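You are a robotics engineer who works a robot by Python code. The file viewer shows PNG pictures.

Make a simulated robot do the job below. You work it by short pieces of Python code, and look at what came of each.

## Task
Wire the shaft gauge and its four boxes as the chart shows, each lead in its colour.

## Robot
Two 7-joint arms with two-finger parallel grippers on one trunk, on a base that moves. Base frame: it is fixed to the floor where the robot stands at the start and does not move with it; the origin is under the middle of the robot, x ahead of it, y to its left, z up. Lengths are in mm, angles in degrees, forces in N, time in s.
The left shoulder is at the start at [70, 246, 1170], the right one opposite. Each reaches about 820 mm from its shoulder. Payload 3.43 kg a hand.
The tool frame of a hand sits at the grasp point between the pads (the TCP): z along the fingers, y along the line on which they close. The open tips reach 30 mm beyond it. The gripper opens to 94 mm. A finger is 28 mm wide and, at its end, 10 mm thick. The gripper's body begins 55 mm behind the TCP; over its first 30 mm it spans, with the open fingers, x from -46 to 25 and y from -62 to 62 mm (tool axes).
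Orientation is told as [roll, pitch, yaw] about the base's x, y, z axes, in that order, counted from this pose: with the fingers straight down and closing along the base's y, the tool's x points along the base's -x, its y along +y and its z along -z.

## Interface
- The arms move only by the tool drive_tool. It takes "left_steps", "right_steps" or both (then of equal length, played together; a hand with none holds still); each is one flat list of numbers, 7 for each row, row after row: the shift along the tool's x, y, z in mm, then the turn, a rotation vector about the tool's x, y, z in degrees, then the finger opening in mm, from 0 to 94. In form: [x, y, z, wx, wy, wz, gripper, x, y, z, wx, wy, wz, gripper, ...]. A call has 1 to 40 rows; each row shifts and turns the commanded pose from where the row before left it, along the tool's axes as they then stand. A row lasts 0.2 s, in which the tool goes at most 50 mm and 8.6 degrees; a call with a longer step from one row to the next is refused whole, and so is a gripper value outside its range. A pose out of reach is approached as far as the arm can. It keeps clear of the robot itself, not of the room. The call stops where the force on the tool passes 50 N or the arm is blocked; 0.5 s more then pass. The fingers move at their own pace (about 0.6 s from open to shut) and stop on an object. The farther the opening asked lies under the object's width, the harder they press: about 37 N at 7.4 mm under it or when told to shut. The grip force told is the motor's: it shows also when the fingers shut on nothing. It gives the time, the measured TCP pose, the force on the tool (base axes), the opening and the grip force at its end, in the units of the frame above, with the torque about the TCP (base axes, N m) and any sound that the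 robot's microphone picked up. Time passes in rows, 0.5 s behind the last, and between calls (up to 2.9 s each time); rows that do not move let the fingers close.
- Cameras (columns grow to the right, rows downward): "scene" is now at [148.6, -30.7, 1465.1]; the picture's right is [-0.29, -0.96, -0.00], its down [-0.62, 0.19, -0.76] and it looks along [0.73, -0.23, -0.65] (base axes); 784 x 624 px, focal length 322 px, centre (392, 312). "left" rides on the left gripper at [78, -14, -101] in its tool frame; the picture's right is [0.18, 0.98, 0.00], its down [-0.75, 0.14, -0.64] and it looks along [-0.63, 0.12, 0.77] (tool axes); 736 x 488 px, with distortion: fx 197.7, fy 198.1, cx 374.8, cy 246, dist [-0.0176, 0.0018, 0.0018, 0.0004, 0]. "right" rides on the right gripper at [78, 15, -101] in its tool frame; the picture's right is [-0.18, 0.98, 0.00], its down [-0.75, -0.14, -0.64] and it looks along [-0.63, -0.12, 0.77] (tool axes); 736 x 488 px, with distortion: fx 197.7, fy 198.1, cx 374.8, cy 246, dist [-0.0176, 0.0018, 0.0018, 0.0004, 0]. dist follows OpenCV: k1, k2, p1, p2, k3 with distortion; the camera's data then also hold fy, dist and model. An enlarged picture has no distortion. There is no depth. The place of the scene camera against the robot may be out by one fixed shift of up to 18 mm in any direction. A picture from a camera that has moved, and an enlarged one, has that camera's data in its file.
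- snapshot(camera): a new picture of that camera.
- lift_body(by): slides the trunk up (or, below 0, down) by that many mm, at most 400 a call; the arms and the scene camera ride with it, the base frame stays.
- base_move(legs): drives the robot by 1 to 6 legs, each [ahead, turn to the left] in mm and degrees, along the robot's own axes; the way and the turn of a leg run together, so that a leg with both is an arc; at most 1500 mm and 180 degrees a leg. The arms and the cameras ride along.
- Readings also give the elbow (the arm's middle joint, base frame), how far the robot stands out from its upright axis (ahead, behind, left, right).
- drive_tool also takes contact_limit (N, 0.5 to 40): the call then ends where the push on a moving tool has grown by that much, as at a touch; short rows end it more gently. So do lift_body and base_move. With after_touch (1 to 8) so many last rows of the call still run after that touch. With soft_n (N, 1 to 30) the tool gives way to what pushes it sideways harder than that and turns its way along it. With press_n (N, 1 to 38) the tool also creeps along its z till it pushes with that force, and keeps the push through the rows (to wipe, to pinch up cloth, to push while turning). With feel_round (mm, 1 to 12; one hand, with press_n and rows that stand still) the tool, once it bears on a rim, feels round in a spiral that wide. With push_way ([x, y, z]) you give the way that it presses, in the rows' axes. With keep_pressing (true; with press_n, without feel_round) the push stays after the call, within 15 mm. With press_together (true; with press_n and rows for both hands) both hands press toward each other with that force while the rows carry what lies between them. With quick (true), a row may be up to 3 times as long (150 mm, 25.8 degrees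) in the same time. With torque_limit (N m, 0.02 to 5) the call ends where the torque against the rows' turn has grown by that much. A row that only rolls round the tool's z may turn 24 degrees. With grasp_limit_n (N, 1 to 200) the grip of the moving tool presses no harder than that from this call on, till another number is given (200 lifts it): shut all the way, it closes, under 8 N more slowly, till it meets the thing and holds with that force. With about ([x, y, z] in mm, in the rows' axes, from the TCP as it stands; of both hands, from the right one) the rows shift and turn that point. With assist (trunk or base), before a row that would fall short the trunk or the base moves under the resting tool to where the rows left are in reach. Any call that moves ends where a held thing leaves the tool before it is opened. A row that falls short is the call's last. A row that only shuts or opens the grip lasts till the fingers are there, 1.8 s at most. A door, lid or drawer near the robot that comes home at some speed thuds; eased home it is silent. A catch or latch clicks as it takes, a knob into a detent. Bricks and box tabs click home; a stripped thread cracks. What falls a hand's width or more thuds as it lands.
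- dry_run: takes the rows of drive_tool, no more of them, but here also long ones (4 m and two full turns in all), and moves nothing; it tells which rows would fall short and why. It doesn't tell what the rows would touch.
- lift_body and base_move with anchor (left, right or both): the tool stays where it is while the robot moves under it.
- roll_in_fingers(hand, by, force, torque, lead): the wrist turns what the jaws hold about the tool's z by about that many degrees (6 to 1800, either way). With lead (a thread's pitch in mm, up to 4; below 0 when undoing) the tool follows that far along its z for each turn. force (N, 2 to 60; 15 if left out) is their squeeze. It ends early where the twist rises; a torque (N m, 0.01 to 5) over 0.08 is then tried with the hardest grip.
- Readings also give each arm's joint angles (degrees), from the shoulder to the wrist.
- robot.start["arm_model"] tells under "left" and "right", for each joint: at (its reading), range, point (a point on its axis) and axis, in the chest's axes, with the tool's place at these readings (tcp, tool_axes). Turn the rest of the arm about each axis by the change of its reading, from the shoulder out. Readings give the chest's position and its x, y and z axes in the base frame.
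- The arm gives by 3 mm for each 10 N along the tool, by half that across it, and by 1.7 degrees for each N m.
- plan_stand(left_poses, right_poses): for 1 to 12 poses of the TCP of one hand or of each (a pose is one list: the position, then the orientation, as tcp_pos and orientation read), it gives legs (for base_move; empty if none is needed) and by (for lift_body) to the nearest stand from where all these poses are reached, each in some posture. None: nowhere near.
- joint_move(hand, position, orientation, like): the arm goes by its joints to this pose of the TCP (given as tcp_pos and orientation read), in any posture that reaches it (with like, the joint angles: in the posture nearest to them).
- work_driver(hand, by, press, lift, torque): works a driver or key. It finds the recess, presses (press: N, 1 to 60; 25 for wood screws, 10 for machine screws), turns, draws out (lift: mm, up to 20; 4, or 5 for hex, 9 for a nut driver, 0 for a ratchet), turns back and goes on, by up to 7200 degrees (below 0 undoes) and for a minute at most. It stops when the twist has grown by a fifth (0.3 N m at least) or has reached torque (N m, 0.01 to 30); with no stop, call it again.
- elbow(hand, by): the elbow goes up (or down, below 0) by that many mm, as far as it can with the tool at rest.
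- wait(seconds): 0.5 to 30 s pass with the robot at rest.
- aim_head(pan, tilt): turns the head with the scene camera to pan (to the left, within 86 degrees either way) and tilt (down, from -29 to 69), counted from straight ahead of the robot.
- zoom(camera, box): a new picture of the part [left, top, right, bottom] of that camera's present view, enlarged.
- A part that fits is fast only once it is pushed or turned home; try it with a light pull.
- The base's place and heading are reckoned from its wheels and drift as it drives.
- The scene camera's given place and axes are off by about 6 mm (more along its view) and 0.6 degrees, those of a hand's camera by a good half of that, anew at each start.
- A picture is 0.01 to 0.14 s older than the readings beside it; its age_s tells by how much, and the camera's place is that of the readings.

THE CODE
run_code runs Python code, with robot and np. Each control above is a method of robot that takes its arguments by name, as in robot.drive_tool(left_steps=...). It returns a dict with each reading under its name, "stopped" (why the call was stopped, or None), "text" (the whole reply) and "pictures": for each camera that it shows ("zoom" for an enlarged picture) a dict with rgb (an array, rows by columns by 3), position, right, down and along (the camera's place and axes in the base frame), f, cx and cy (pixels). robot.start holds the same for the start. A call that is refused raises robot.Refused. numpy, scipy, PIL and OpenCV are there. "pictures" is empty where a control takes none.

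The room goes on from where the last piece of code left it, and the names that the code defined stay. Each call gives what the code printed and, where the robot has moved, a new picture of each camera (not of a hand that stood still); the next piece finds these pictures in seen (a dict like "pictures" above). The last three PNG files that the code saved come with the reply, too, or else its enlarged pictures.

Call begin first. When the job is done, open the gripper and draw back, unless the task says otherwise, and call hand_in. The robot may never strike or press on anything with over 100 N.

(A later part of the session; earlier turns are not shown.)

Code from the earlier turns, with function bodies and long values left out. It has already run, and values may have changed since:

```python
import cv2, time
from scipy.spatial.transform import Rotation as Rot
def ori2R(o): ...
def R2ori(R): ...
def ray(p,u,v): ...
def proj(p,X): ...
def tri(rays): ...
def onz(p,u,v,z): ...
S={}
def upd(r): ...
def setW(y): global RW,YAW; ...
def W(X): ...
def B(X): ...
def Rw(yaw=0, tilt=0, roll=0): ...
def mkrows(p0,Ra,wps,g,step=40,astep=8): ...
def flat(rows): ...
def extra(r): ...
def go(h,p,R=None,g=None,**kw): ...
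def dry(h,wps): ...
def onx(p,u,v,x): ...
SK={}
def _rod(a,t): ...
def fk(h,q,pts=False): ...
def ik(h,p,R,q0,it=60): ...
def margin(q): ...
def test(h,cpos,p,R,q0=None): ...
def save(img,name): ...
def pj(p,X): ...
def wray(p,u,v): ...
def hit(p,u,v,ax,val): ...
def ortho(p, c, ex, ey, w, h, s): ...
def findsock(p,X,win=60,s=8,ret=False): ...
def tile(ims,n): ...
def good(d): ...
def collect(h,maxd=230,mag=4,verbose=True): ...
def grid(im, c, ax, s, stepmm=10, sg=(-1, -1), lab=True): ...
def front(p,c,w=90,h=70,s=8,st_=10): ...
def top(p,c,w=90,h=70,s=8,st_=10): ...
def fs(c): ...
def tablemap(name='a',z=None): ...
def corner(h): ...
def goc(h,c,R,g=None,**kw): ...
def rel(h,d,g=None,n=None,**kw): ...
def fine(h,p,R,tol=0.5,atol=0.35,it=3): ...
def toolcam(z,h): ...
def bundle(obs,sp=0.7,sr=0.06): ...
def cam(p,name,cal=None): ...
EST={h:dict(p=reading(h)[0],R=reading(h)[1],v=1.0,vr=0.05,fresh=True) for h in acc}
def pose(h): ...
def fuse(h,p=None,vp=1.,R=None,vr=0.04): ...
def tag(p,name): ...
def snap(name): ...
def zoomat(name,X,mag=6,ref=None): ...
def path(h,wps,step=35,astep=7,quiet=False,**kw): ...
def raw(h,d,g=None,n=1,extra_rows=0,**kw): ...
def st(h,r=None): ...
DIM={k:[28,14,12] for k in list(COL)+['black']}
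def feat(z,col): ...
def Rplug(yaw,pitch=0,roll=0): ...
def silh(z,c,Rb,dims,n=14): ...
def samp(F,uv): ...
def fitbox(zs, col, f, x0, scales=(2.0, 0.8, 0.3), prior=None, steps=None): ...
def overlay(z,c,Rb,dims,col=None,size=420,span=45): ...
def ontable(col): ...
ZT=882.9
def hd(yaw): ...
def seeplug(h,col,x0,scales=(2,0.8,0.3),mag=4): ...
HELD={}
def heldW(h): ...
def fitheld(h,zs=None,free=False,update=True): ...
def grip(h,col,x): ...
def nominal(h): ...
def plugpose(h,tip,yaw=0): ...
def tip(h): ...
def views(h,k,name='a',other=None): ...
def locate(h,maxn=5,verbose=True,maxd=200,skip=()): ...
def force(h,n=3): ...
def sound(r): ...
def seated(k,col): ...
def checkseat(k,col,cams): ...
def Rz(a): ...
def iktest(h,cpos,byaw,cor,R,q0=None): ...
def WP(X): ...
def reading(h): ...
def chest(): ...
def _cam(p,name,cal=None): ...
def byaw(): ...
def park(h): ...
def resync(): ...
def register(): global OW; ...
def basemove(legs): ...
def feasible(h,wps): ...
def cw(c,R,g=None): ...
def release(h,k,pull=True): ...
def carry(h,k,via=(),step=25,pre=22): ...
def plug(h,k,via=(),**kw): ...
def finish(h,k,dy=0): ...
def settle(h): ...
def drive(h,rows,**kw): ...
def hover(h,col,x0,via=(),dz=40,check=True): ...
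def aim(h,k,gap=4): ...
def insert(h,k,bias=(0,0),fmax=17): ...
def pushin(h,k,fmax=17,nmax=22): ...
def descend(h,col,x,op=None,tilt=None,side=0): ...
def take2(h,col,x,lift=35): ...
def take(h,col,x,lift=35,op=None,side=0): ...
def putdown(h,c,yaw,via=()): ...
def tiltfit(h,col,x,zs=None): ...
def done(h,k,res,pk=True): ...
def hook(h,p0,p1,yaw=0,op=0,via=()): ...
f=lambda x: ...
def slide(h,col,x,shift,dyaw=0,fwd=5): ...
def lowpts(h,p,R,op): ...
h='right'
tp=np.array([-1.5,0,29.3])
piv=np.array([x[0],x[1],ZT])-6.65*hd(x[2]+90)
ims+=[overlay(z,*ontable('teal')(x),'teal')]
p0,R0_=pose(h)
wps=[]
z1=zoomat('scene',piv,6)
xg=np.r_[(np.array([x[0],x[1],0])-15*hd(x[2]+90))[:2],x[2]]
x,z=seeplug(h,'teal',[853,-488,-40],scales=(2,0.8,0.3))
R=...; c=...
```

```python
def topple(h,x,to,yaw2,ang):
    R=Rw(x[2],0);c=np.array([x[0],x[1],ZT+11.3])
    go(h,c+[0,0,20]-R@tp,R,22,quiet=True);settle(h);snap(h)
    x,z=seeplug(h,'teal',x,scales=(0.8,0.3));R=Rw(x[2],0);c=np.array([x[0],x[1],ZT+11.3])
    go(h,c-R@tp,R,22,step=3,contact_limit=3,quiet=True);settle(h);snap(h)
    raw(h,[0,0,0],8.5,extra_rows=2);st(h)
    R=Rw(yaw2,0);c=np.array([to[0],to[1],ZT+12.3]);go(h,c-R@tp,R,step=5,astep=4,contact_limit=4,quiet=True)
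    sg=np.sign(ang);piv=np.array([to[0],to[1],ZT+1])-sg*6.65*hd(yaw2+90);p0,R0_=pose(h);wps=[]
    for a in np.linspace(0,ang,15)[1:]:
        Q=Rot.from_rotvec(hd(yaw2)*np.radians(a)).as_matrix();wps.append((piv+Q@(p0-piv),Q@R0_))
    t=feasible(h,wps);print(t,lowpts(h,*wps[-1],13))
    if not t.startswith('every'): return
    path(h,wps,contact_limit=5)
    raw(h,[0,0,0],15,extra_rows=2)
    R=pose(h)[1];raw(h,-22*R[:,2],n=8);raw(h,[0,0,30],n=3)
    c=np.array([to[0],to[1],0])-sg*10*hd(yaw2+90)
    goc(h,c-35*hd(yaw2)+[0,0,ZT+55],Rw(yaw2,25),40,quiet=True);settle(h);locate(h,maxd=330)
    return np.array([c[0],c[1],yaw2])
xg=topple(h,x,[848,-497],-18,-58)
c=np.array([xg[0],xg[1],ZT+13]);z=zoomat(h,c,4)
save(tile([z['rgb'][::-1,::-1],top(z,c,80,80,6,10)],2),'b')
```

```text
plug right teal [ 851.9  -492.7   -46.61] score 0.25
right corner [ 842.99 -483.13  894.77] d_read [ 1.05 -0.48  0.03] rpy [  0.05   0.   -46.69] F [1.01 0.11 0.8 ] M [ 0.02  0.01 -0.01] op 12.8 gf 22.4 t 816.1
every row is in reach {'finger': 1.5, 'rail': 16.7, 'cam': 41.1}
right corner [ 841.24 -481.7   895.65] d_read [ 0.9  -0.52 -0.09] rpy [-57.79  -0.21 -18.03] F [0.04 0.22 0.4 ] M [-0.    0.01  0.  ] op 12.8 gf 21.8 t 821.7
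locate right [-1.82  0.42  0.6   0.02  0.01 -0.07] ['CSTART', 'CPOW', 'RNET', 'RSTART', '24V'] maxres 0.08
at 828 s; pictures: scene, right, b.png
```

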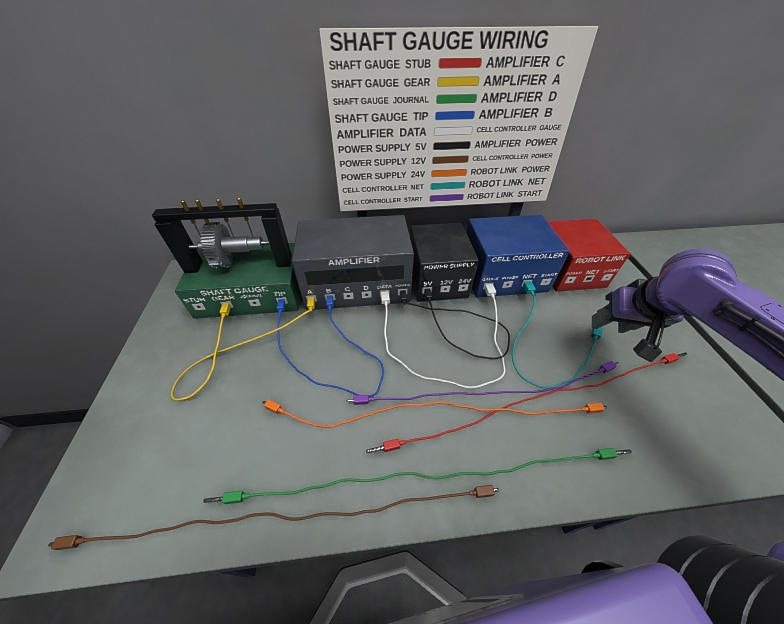

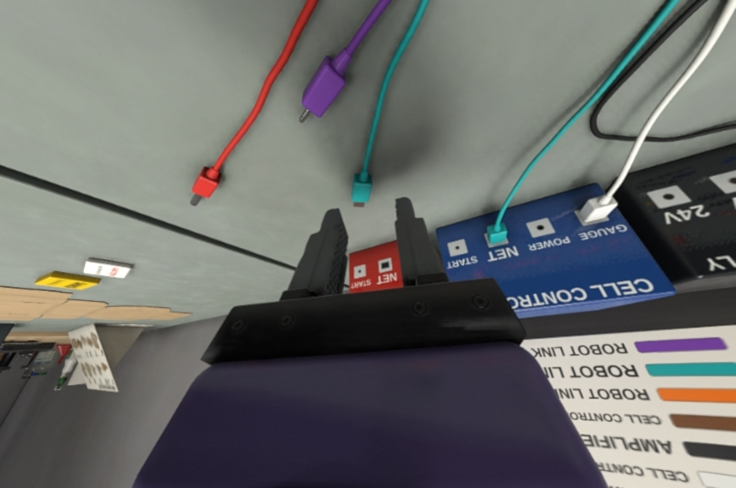

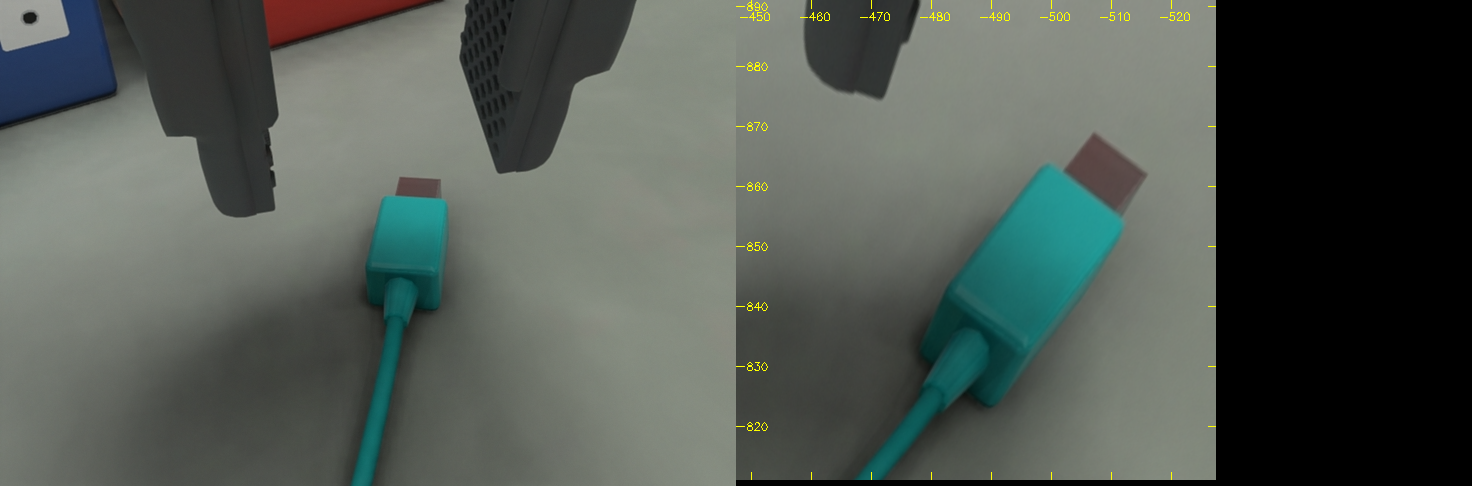

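```python
DIM['teal']=[27.5,16.7,13.5]
x,z=seeplug(h,'teal',[849,-497,-37])
R=Rw(x[2],25);goc(h,np.array([x[0],x[1],ZT+40])-21.7*hd(x[2]),R,29,quiet=True);settle(h);locate(h,maxd=330)
x,z=seeplug(h,'teal',x,scales=(1.5,0.6,0.3))
i2=take(h,'teal',x,lift=40);save(tile([overlay(z,*ontable('teal')(x),'teal')]+i2,3),'c')
if i2 and S['right_opening']>15.5:
    res=plug('right','RNET',[cw([885,-525,930],Rw(-15,25))])
    done('right','RNET',res);tablemap()
```

```text
plug right teal [ 848.74 -497.57  -38.84] score 0.30
locate right [-0.6   0.69  0.73  0.05 -0.04  0.03] ['CSTART', 'CPOW', 'RPOW'] maxres 0.07
plug right teal [ 848.67 -497.87  -37.69] score 0.29
locate right [ 0.02 -0.56  0.35 -0.11 -0.03 -0.04] ['CSTART'] maxres 0.01
right corner [ 838.24 -490.76  883.18] d_read [ 1.51 -0.12 -2.45] rpy [ -0.06 -25.15 -37.71] F [ 0.14 -1.11  0.3 ] M [ 0.01  0.   -0.01] op 26.9 gf 0.0 t 835.6
plug right teal [ 848.92 -498.35  -37.77] score 0.28
shift since hover [ 0.25 -0.49 -0.08]
right corner [ 838.24 -490.76  883.18] d_read [ 1.58  0.   -2.45] rpy [ -0.06 -25.15 -37.71] F [-0.38 -0.12  0.5 ] M [-0.    0.01  0.  ] op 17.0 gf 37.4 t 836.5
right corner [ 838.32 -490.79  922.97] d_read [ 0.73 -0.21 -2.03] rpy [ -0.06 -25.15 -37.71] F [-0.16 -0.16  0.3 ] M [-0.01 -0.03  0.  ] op 17.0 gf 37.3 t 837.9
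held fit [-0.17 -0.13 -0.    0.24 -0.98  0.47] score 0.22 centre in tool [-2.51 -0.23 28.07]
right corner [ 923.39 -537.87  919.95] d_read [-0.35 -0.96 -1.51] rpy [  0.05 -25.08  -0.06] F [ 0.04  0.22 -0.2 ] M [-0.02 -0.02 -0.02] op 17.0 gf 37.1 t 840.6
tip-sock [-11.92   0.77  -0.11]
tip-sock [-6.89  0.06  0.46]
held fit [ 0.13 -0.27  0.01  0.27 -0.82  0.81] score 0.14 centre in tool [-2.52 -0.27 28.45]
   [ 0.6 -0.1 -0.1] [-1.8 -0.7  0.1] [-0.    0.1  -0.01]
   [ 2.1 -0.1 -0.1] [-6.4  0.5 -1.4] [ 0.01  0.18 -0.02]
   [ 3.6 -0.1 -0.4] [-11.    0.8  -0. ] [-0.    0.3  -0.01]
   [ 5.1 -0.1 -0.4] [-13.8   1.4  -0.5] [ 0.01  0.4  -0.03]
blocked at the mouth
snap False unloaded depth -0.2 of 13.0
nosnap
NOT HOME
at 849 s; pictures: scene, right, c.png, b.png, a.png
```

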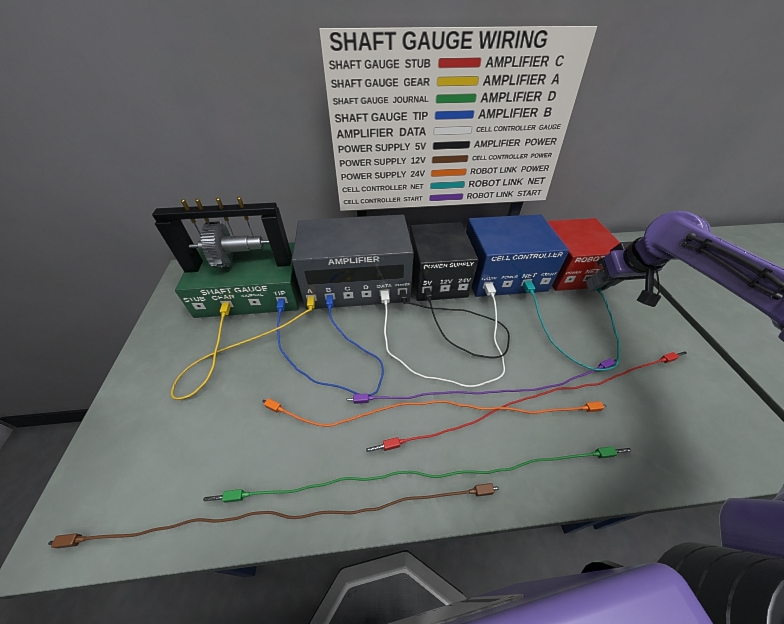

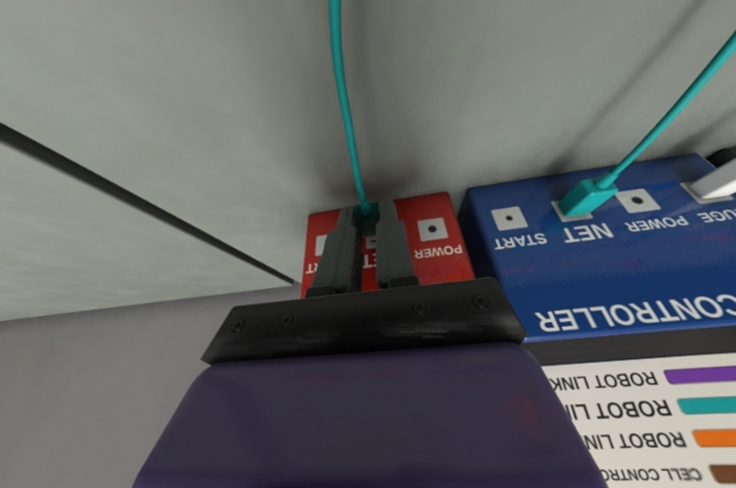

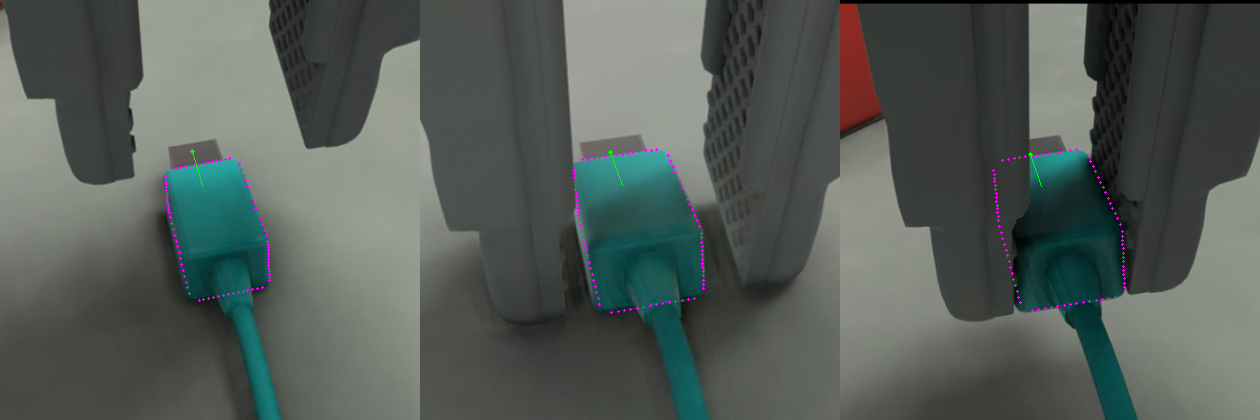

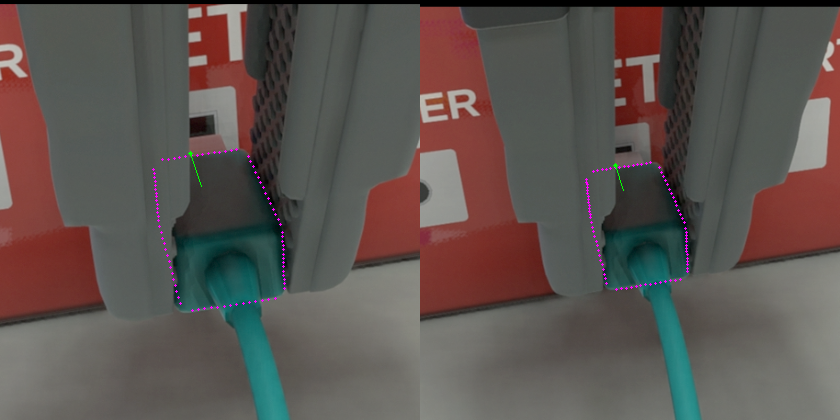

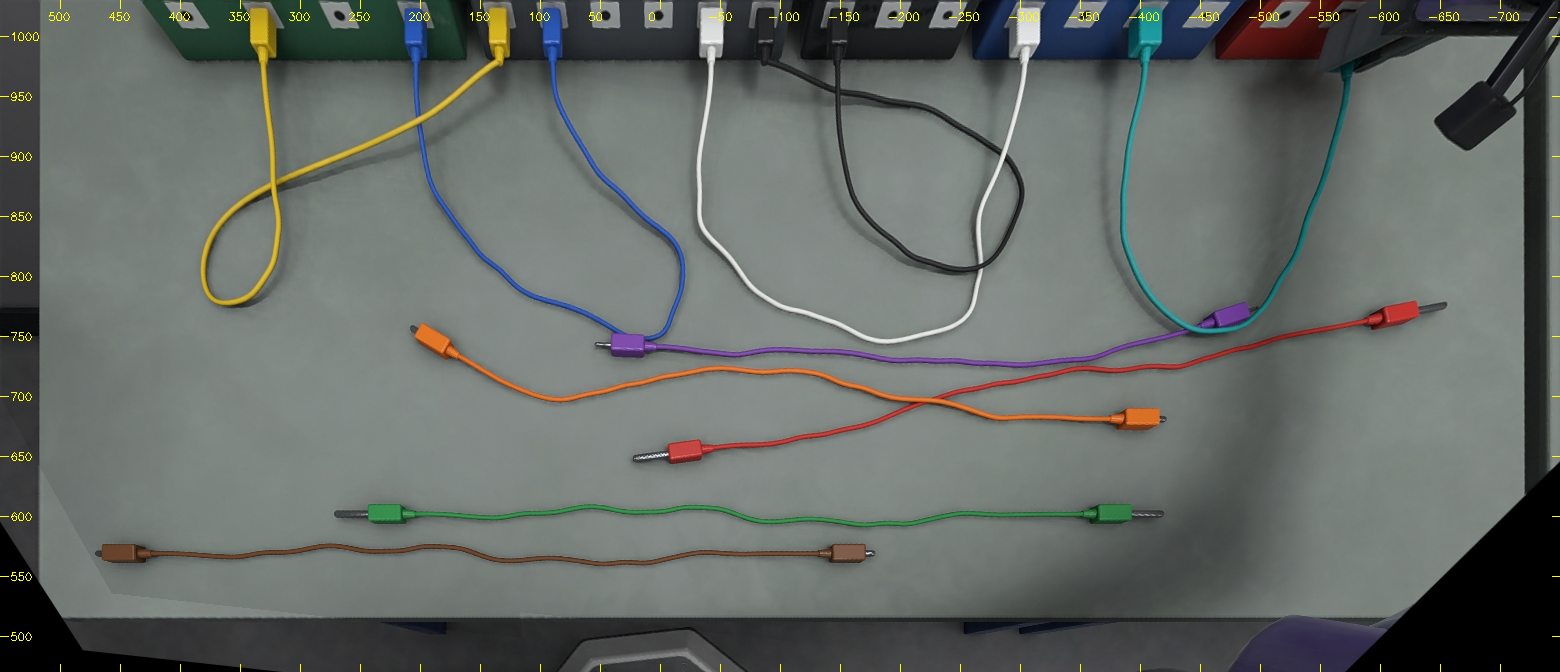

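```python
k='RNET'
raw(h,[-6.5,0,0],n=3);print(force(h));EST[h]['v']=1;locate(h);print(tip(h)-SK[k])
c=SK[k];z=zoomat(h,c,6);a=front(z,c,36,36,14,2)
ims=fitheld(h,free=True,update=False)
zs=zoomat('scene',c,6);
save(tile([a,ims[0],overlay(zs,*heldW(h),'teal',span=30)],3),'b')
```

```text
[-3.59 -0.66  0.49]
locate right [-0.41 -0.61  0.58 -0.   -0.02 -0.01] ['RPOW', 'CSTART'] maxres 0.05
[ 0.08 -1.9  -0.72]
held fit [-1.18  0.01  0.86  0.06 -2.15  0.58] score 0.15 centre in tool [-1.68  0.01 27.13]
at 850 s; pictures: scene, b.png
```

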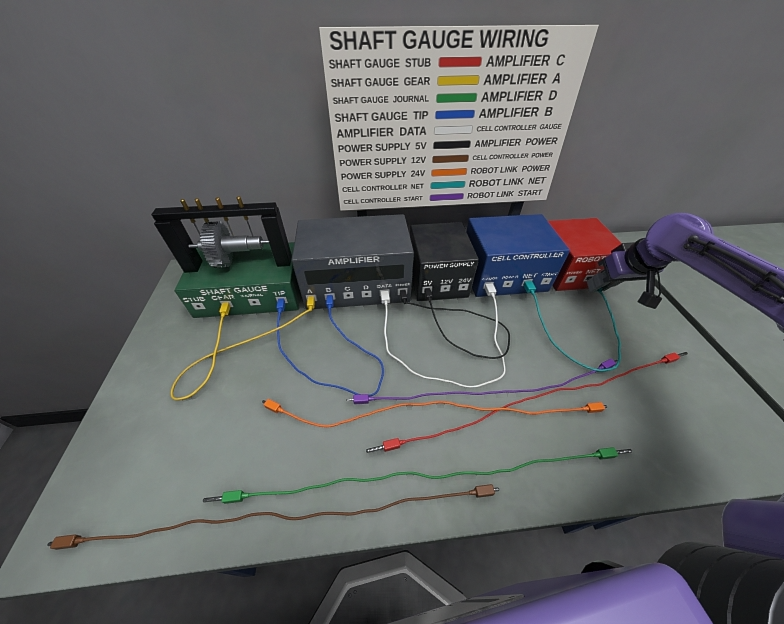

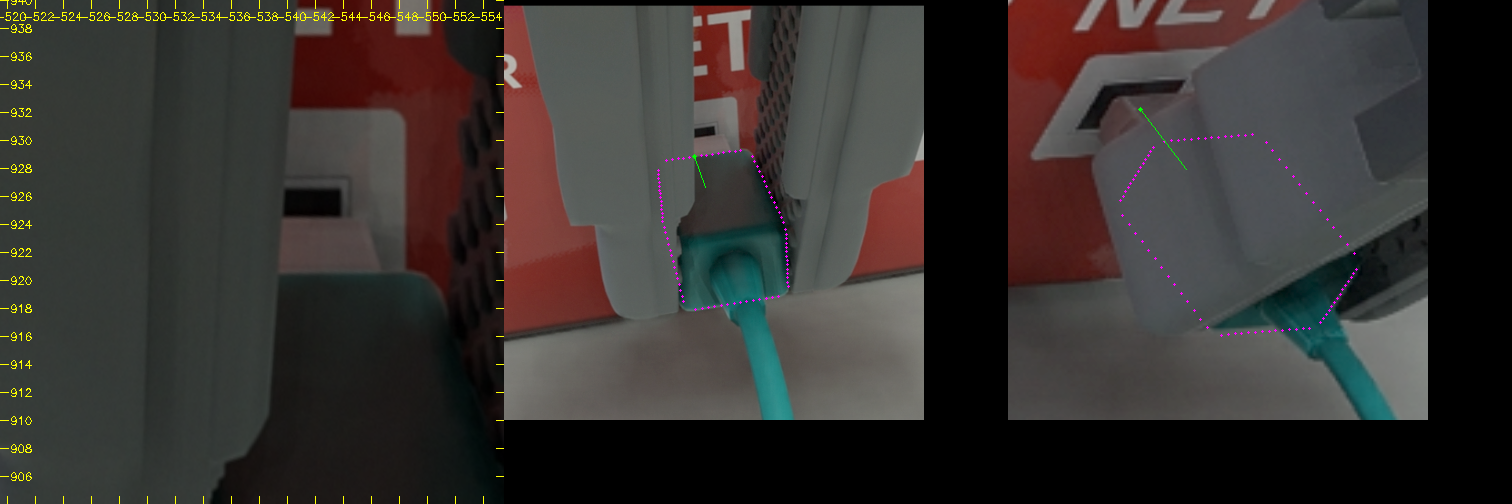

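```python
raw(h,[-3,0,0],n=2);raw(h,[0,1.7,1.5]);raw(h,[1.2,0,0]);settle(h);print(force(h));EST[h]['fresh']=False;locate(h);print(tip(h)-SK[k])
z=zoomat(h,c,6);a=front(z,c,36,36,14,2)
res=pushin(h,k);z=zoomat(h,c,6)
save(tile([a,front(z,c,36,36,14,2)],2),'c')
done('right','RNET',res)
if res=='home': tablemap()
```

```text
[-0.35  0.17 -0.36]
locate right [-0.19  0.08  0.65  0.06 -0.03  0.02] ['RPOW', 'CSTART'] maxres 0.03
[-1.65  0.11  1.52]
   [-0.1  0.1  1.5] [ 0.2 -0.1 -0.2] [-0.01  0.02  0.  ]
   [1.4 0.1 1.5] [-0.5  0.4 -1.4] [-0.01  0.08  0.  ]
   [2.9 0.1 1.2] [-2.2 -0.2 -1.9] [-0.03  0.1  -0.03]
   [4.4 0.1 0.7] [-3.5 -0.2 -1.1] [-0.    0.11  0.01]
   [5.9 0.1 0.4] [-2.5 -0.5 -1. ] [-0.01  0.11 -0.02]
   [7.4 0.1 0.4] [-4.1 -1.  -1. ] [-0.04  0.1  -0.07]
   [8.9 0.1 0.4] [-4.1 -1.  -0.6] [-0.01  0.11 -0.07]
   [10.4  0.1  0.4] [-7.4  1.1 -1.3] [0.07 0.28 0.05]
   [11.9  0.1  0.1] [-9.2  0.  -1.2] [-0.01  0.3   0.01]
   [13.4  0.1 -0.2] [-9.1 -0.4  0. ] [-0.02  0.16 -0.01]
   >> heard: snap
   [14.9  0.1 -0.2] [-8.4 -0.8  1.4] [-0.    0.15 -0.03]
   [16.4  0.1  0.1] [-10.1  -0.2   0.7] [0.01 0.22 0.03]
   [17.9  0.1  0.1] [-13.    1.6   0.1] [0.06 0.27 0.06]
   [19.4  0.5  0.1] [-14.5   1.6  -1.6] [0.05 0.33 0.07]
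   [20.9  0.9 -0.3] [-19.    0.9  -0.1] [0.   0.36 0.09]
snap True unloaded depth 13.6 of 13.0
pull [ 2.75 -3.28  1.05] 10.590119739909596
right corner [ 913.22 -536.27  958.22] d_read [0.26 0.72 0.71] rpy [ -0.02 -24.86  -0.02] F [-0.4   0.92 -0.3 ] M [-0.02 -0.02  0.01] op 22.9 gf 0.0 t 878.7
locate right [-1.4   0.14  0.9   0.06  0.    0.02] ['RSTART', 'CSTART'] maxres 0.04
seat RNET teal [ 0.39 -0.08 -0.06 -0.08] score 0.30
seat RNET teal [ 0.55 -0.05  0.06 -0.62] score 0.43
at 882 s; pictures: scene, right, c.png, b.png, a.png
```

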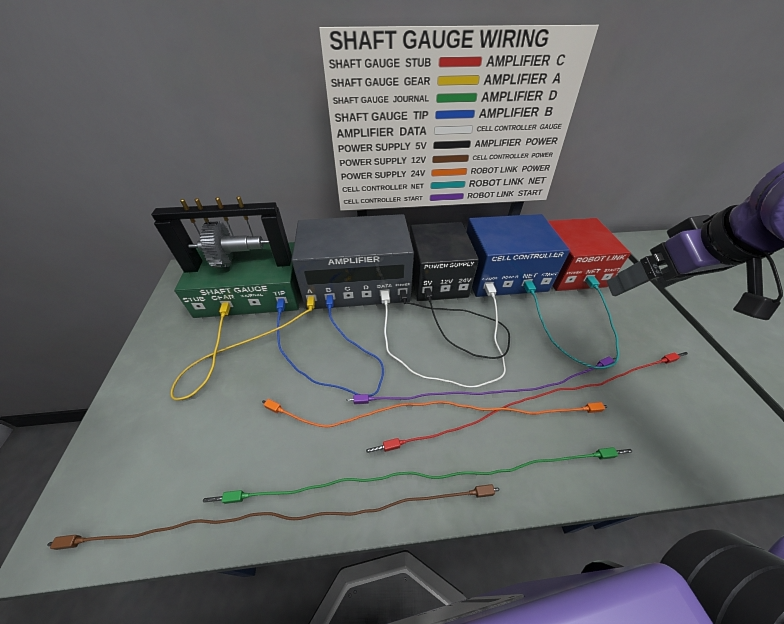

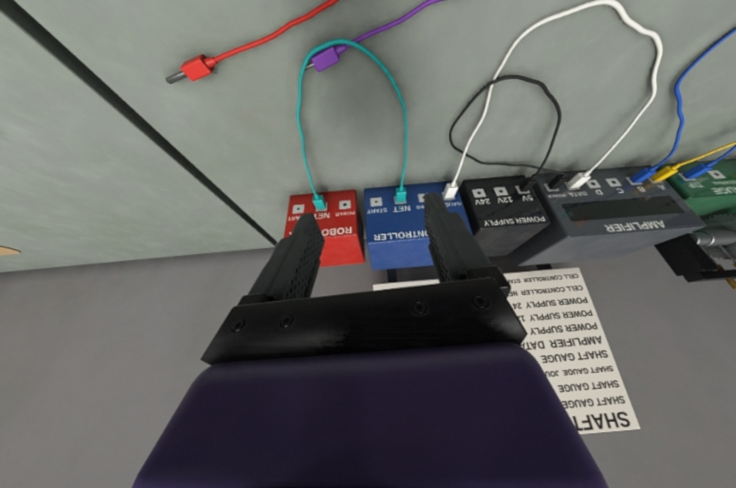

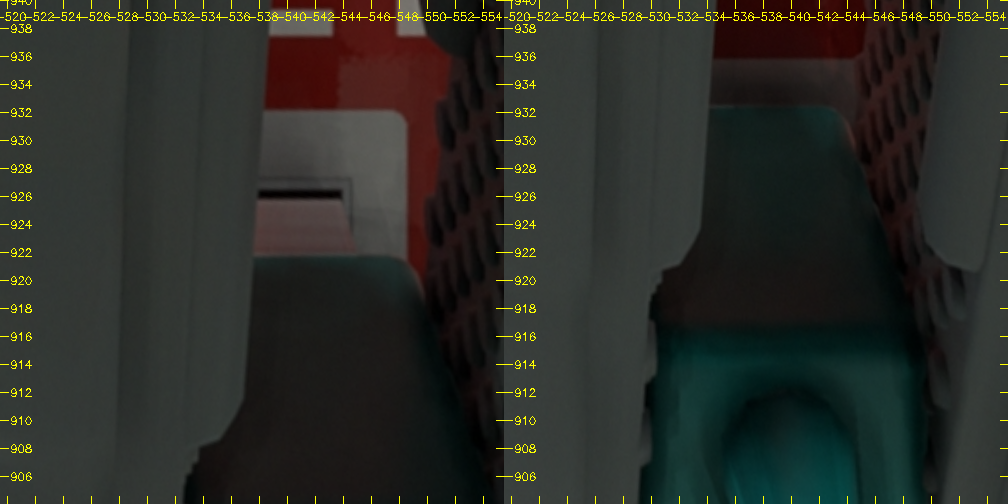

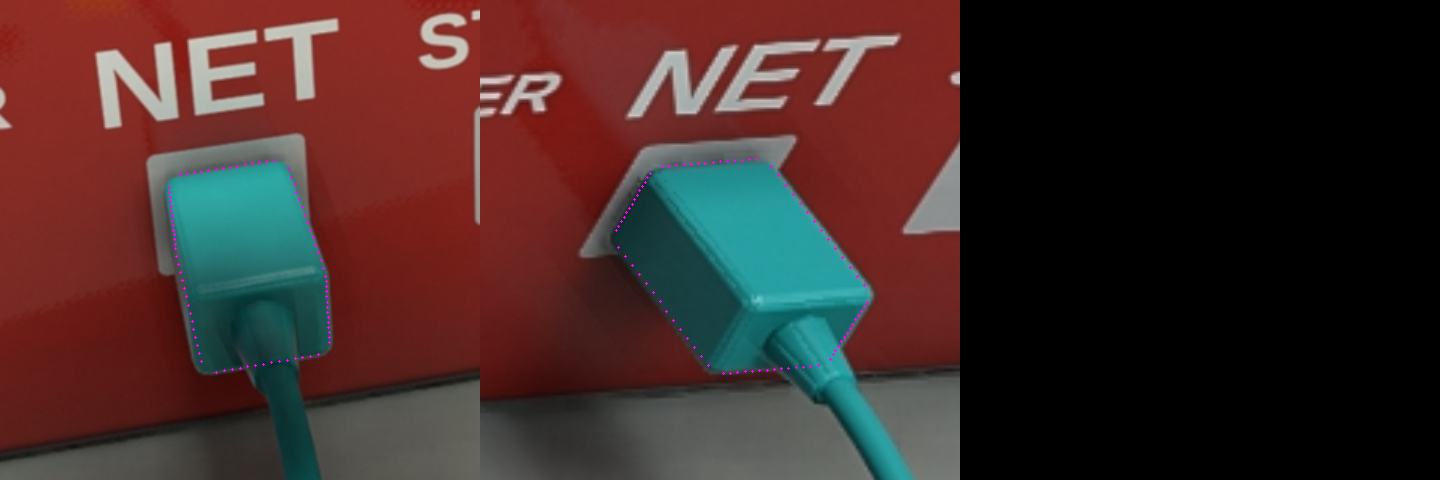

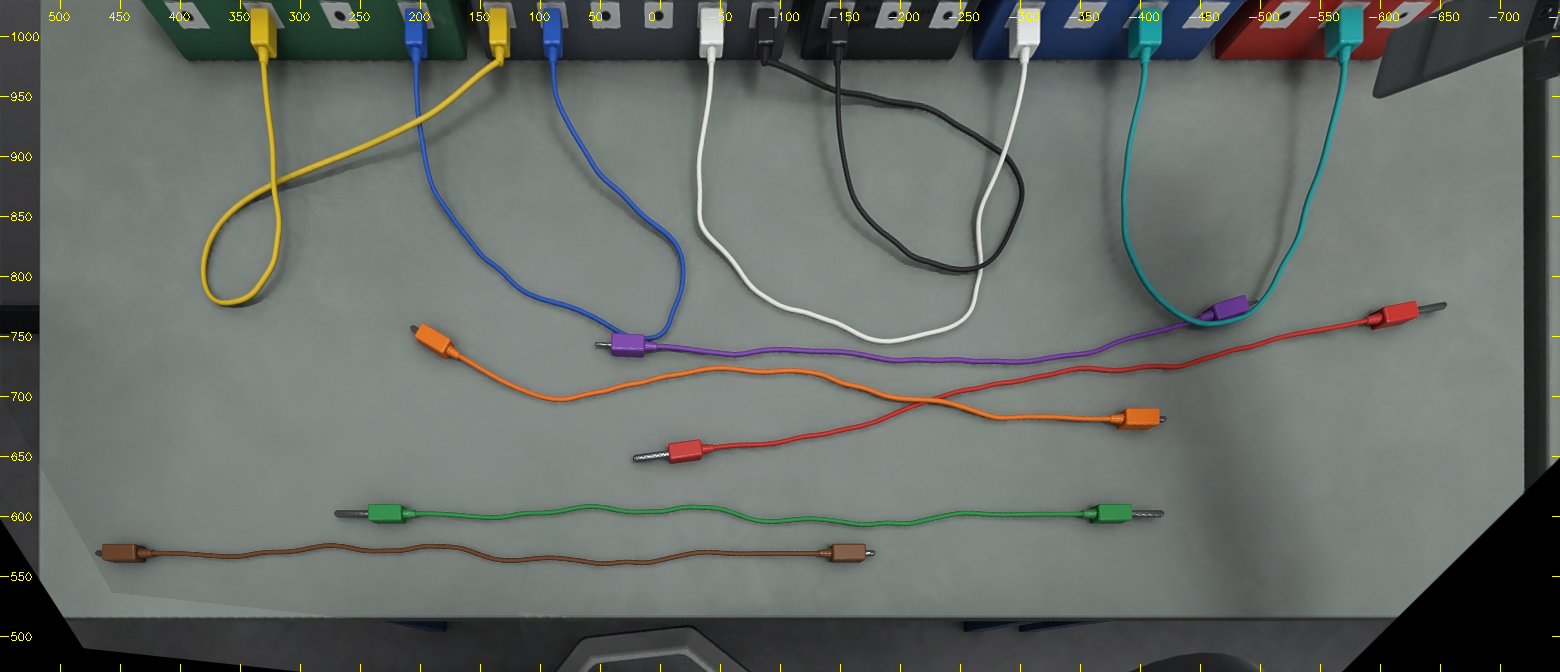

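```python
def slotfix(h,k,apply=True):
    sg=-1 if h=='right' else 1
    c=SK[k]+np.array([0,sg*11,10]);z=zoomat(h,SK[k]+[0,0,3],6);s=12
    im=ortho(z,c,[0,sg,0],[0,0,1],16,16,s);g=cv2.GaussianBlur(im.min(2).astype(np.float32),(0,0),1.2);N=(g.shape[0]-1)/2
    ix=lambda a:int(round(N+a*s))
    def edge(pr):
        d=-np.gradient(pr);lo,hi=ix(-3),ix(3);i=lo+np.argmax(d[lo:hi]);w=np.clip(d[i-3:i+4],0,None);return ((w*np.arange(i-3,i+4)).sum()/w.sum()-N)/s,d[i]
    ey,q1=edge(g[ix(-5.5):ix(-3)].mean(0));ez,q2=edge(g[:,ix(ey-4):ix(ey-1.8)].mean(1));ey,q1=edge(g[ix(ez-4):ix(ez-1.8)].mean(0))
    e=np.array([0,sg*ey,ez]);ok=q1>3 and q2>3
    print('slot',e,'%.1f %.1f'%(q1,q2))
    if ok and apply: EST[h]['p']=EST[h]['p']-e
    return front(z,SK[k],36,36,12,4)
def aim(h,k,gap=3):
    p,R=plugpose(h,SK[k]-[gap+7,0,0]);go(h,p,R,quiet=True,step=15);settle(h)
    for i in range(5):
        if i==0: locate(h,verbose=False)
        im=slotfix(h,k);e=tip(h)-SK[k];print('tip-sock',e)
        if i>0 and np.abs(e[1:]).max()<0.5: break
        p,R=plugpose(h,SK[k]-[gap+(2 if i==0 else 0),0,0]);go(h,p,R if i==0 else pose(h)[1],quiet=True);settle(h);EST[h]['fresh']=False
    return im
def plug(h,k,via=(),**kw):
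    if not carry(h,k,via): return
    im=aim(h,k);ims=[im]+fitheld(h,update=False)
    res=insert(h,k,**kw);print(res)
    c,Rb,d=heldW(h);z=zoomat(h,c,4);ims.append(overlay(z,c,Rb,d,HELD[h]['col']));save(tile(ims,3),'c')
    return res
x,ims=hover('right','purple',[743,27,88],via=[cw([740,-150,1040],Rw(50,25))])
x,i1=slide('right','purple',x,[3,70])
i2=take('right','purple',x,lift=30)
save(tile(ims[:1]+i1+i2,4),'b')
if i2:
    path('right',[cw([745,180,915],Rw(88,25))],step=8,contact_limit=4)
c=np.array([780,-380,ZT+8]);save(top(zoomat('scene',c,3),c,400,260,3,20),'a')
```

```text
plug scene purple [742.78  26.77  87.61] score 0.41
right corner [741.23   5.35 922.99] d_read [-1.66  0.68  0.24] rpy [ -0.   -25.    87.61] F [-1.07  0.4   0.  ] M [-0.01  0.01 -0.01] op 25.4 gf 0.0 t 886.6
q [100.8, 46.1, 71.3, 120.2, -67.9, -61.1, 6.0]
locate right [ 0.13 -0.49 -0.2  -0.03  0.01 -0.06] ['D', 'C'] maxres 0.03
plug right purple [742.11  25.95  87.76] score 0.28
right corner [741.62  17.27 887.11] d_read [-1.2   0.35 -0.68] rpy [ -0.   -25.    87.76] F [-0.68  0.83  0.6 ] M [-0.02  0.02 -0.01] op 13.2 gf 17.7 t 891.0
locate right [ 0.06 -0.4  -0.19 -0.16  0.02 -0.04] ['C'] maxres 0.01
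plug right purple [744.74  99.05  88.41] score 0.27
   >> stopped in row 1 (right hand): the force on the tool changed by as much as was asked; the commanded pose now lies on the row's line, as far alon
early contact
right corner [743.92  85.82 884.92] d_read [ 0.81 -0.99  0.92] rpy [ -0.19 -25.06  88.47] F [ 0.79 -0.17  0.7 ] M [ 0.   -0.01  0.01] op 23.2 gf 0.0 t 902.3
at 902 s; pictures: scene, right, b.png, a.png
```

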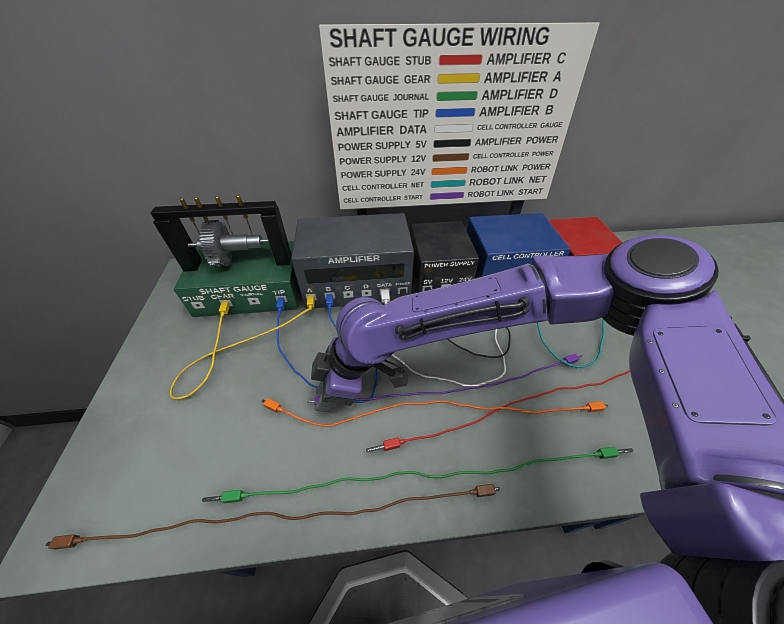

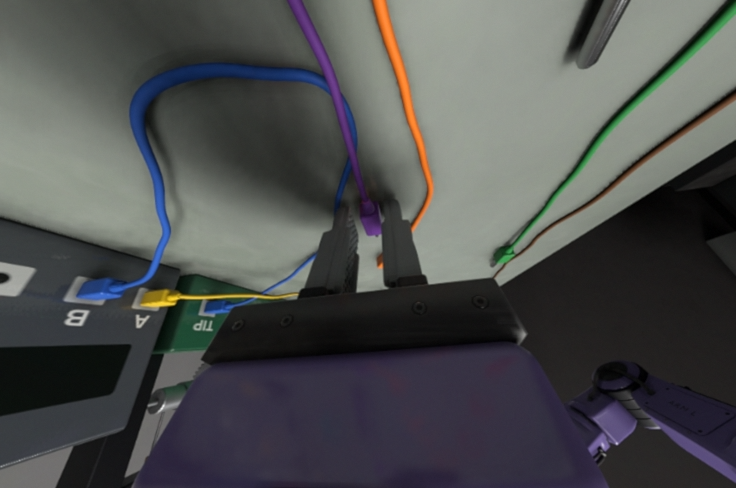

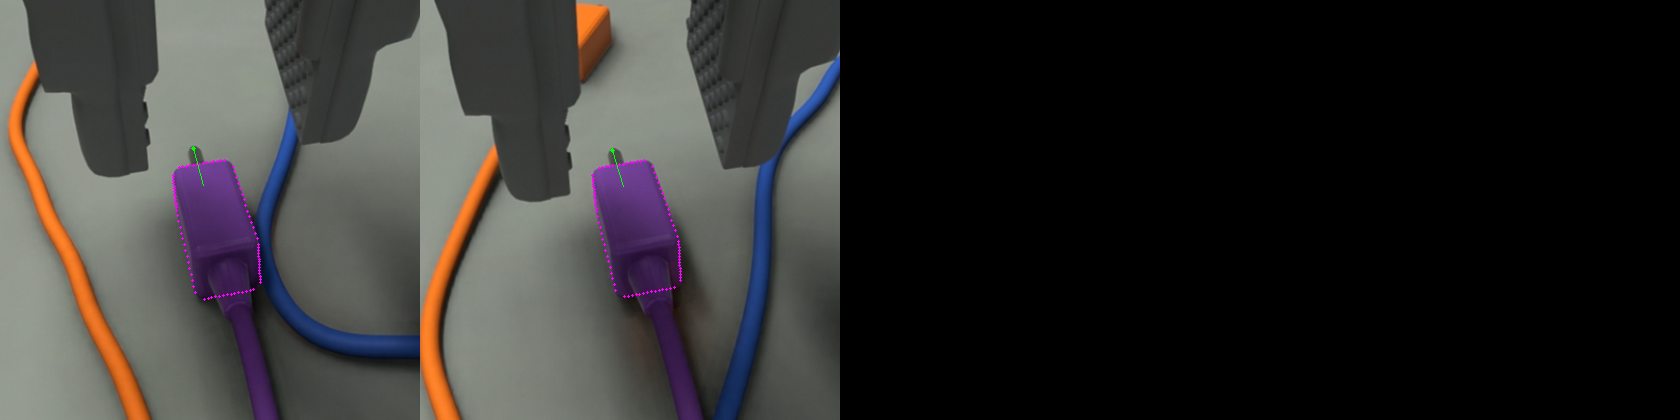

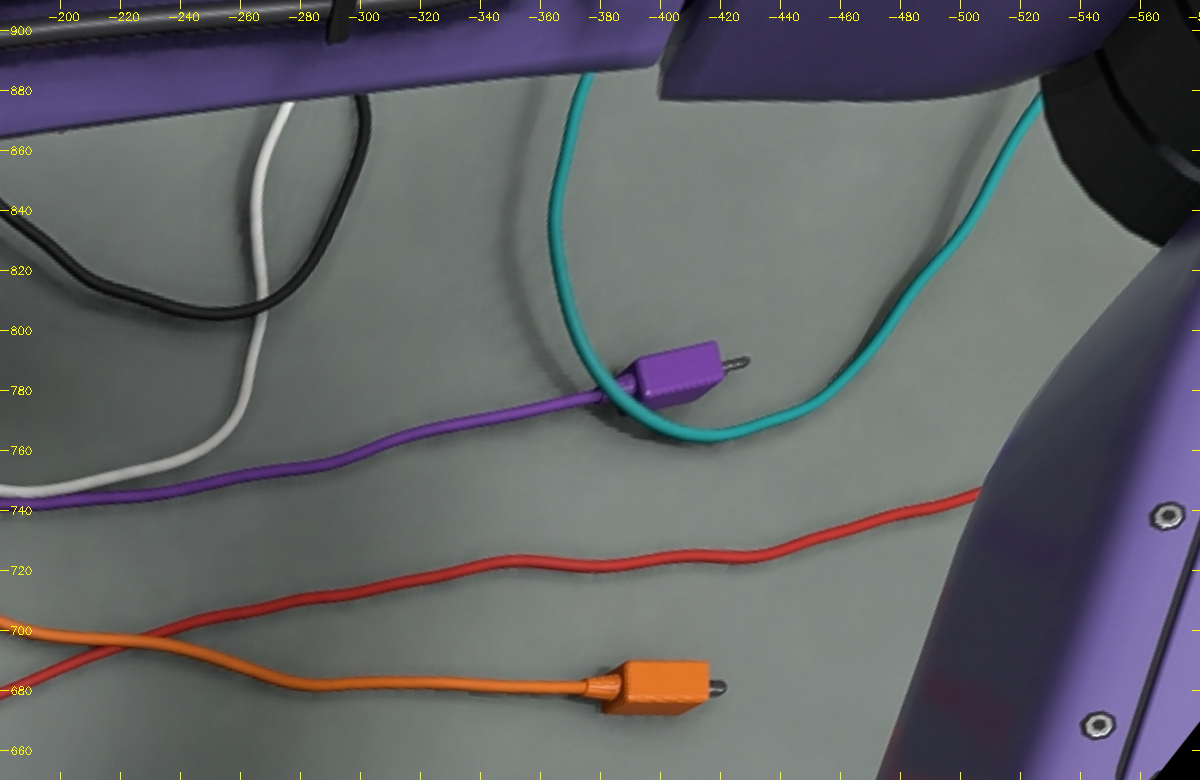

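```python
raw('right',[0,0,25],n=3);settle('right');snap('right')
x,z=seeplug('right','purple',x,scales=(1.5,0.6,0.3))
i2=take('right','purple',x,lift=30,op=18,side=0.9)
save(tile([overlay(z,*ontable('purple')(x),'purple')]+i2,4),'b')
if i2:
    path('right',[cw([735,205,915],Rw(88,25))],step=8,contact_limit=4)
c=np.array([780,-330,ZT+8]);save(top(zoomat('scene',c,3),c,400,260,3,20),'a')
```

```text
plug right purple [743.95 101.36  88.69] score 0.24
no sockets
right corner [742.67  87.98 882.72] d_read [-0.96  0.3   0.51] rpy [  0.07 -24.99  88.6 ] F [ 0.53 -0.36  0.1 ] M [-0.01 -0.01 -0.02] op 18.3 gf 0.1 t 909.3
plug right purple [743.34 100.69  89.14] score 0.21
shift since hover [-0.61 -0.68  0.45]
right corner [742.67  87.98 882.72] d_read [-0.81 -0.17 -0.99] rpy [  0.07 -24.99  88.6 ] F [ 1.13 -0.27 -0.2 ] M [-0.02 -0.01  0.01] op 13.0 gf 37.2 t 910.3
right corner [742.78  87.99 912.93] d_read [0.8  0.05 1.51] rpy [  0.07 -24.99  88.6 ] F [ 0.16 -0.16 -0.6 ] M [0.01 0.01 0.  ] op 13.0 gf 36.7 t 911.6
held fit [ 0.21 -0.72  0.11  0.19  0.68  0.21] score 0.18 centre in tool [-2.15 -0.4  27.98]
right corner [734.63 205.06 914.3 ] d_read [-0.62  0.1  -1.17] rpy [  0. -25.  88.] F [ 0.85 -0.05  0.  ] M [-0.01 -0.    0.01] op 13.0 gf 36.6 t 916.7
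at 917 s; pictures: scene, right, b.png, a.png
```

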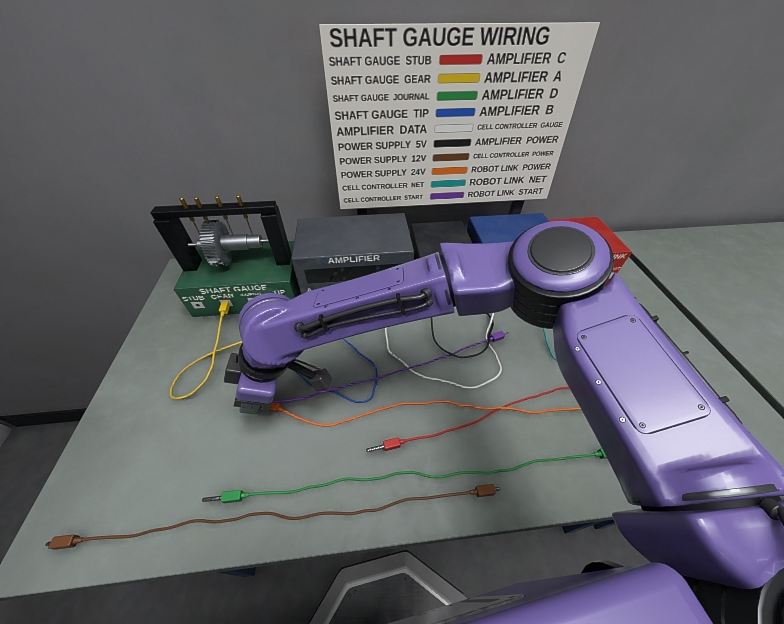

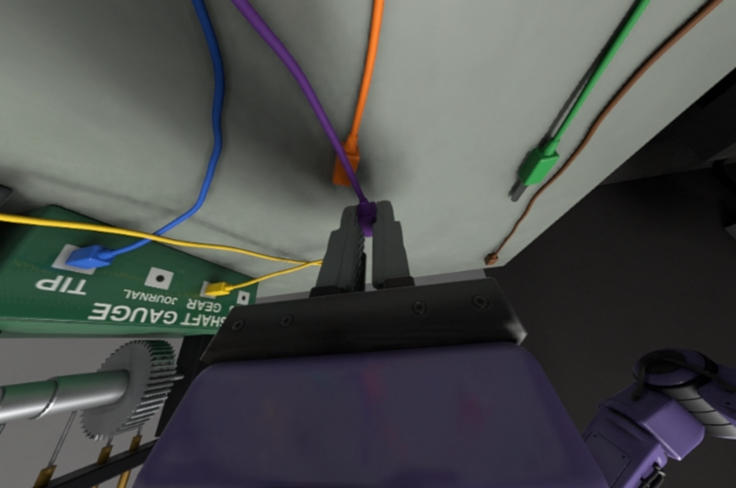

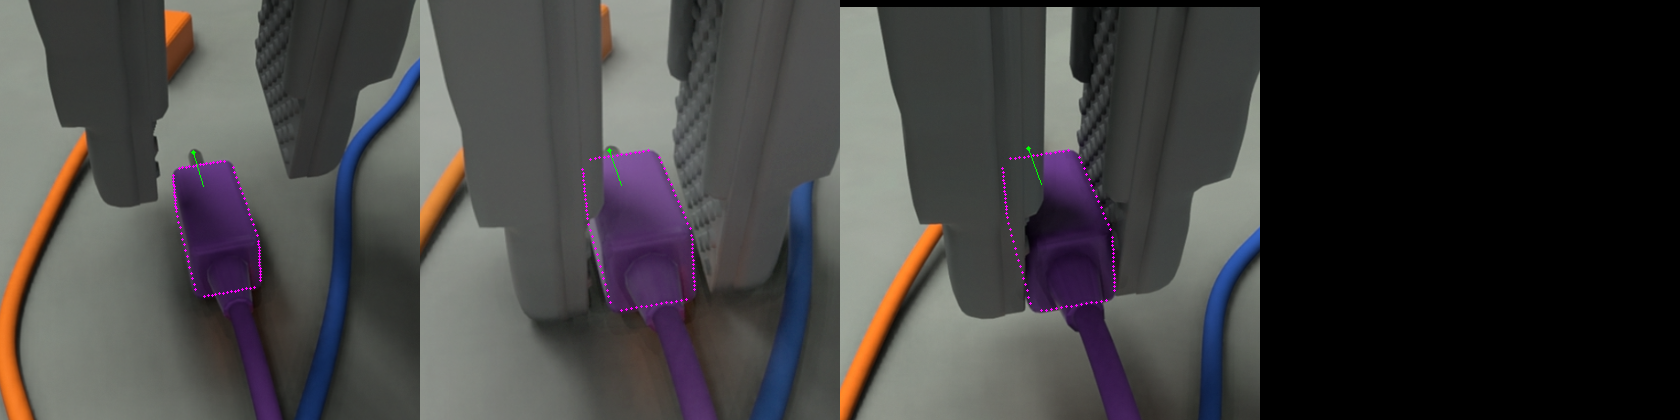

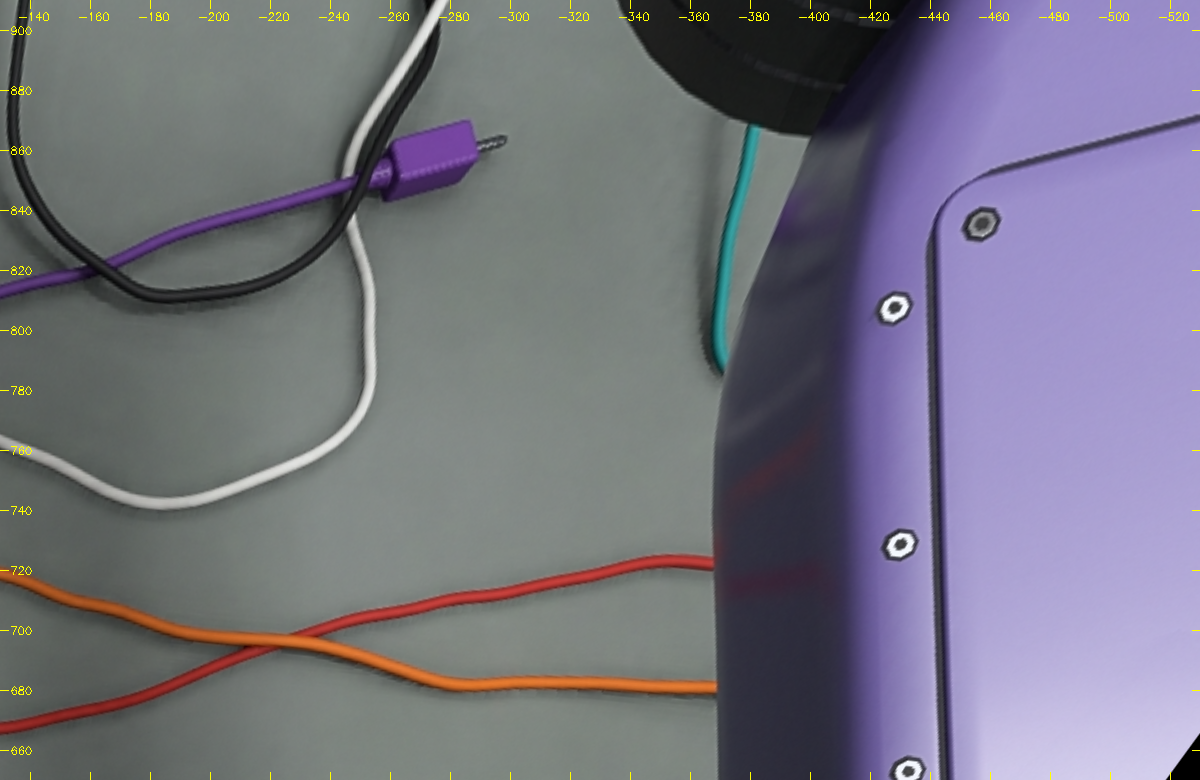

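```python
for w in ([cw([660,190,930],Rw(100,25)),cw([620,230,950],Rw(105,25))],[cw([660,190,930],Rw(90,25)),cw([620,230,950],Rw(85,25))],[cw([660,190,930],Rw(80,25)),cw([640,230,980],Rw(70,25))]):
    t=feasible('right',w);print(t)
    if t.startswith('every'): break
if t.startswith('every'): path('right',w,step=8,contact_limit=3)
c=np.array([790,-200,ZT+8]);save(top(zoomat('scene',c,3),c,400,260,3,20),'a');print(S['right_joint angles'])
```

```text
every row is in reach
right corner [620.8  230.92 950.67] d_read [0.7  0.81 0.57] rpy [  0.06 -24.94 104.96] F [-0.07 -0.13  0.1 ] M [ 0.02  0.03 -0.02] op 13.0 gf 36.8 t 923.0
[104.0, 1.3, 77.7, 100.9, -61.1, -59.5, 13.8]
at 923 s; pictures: scene, right, a.png
```

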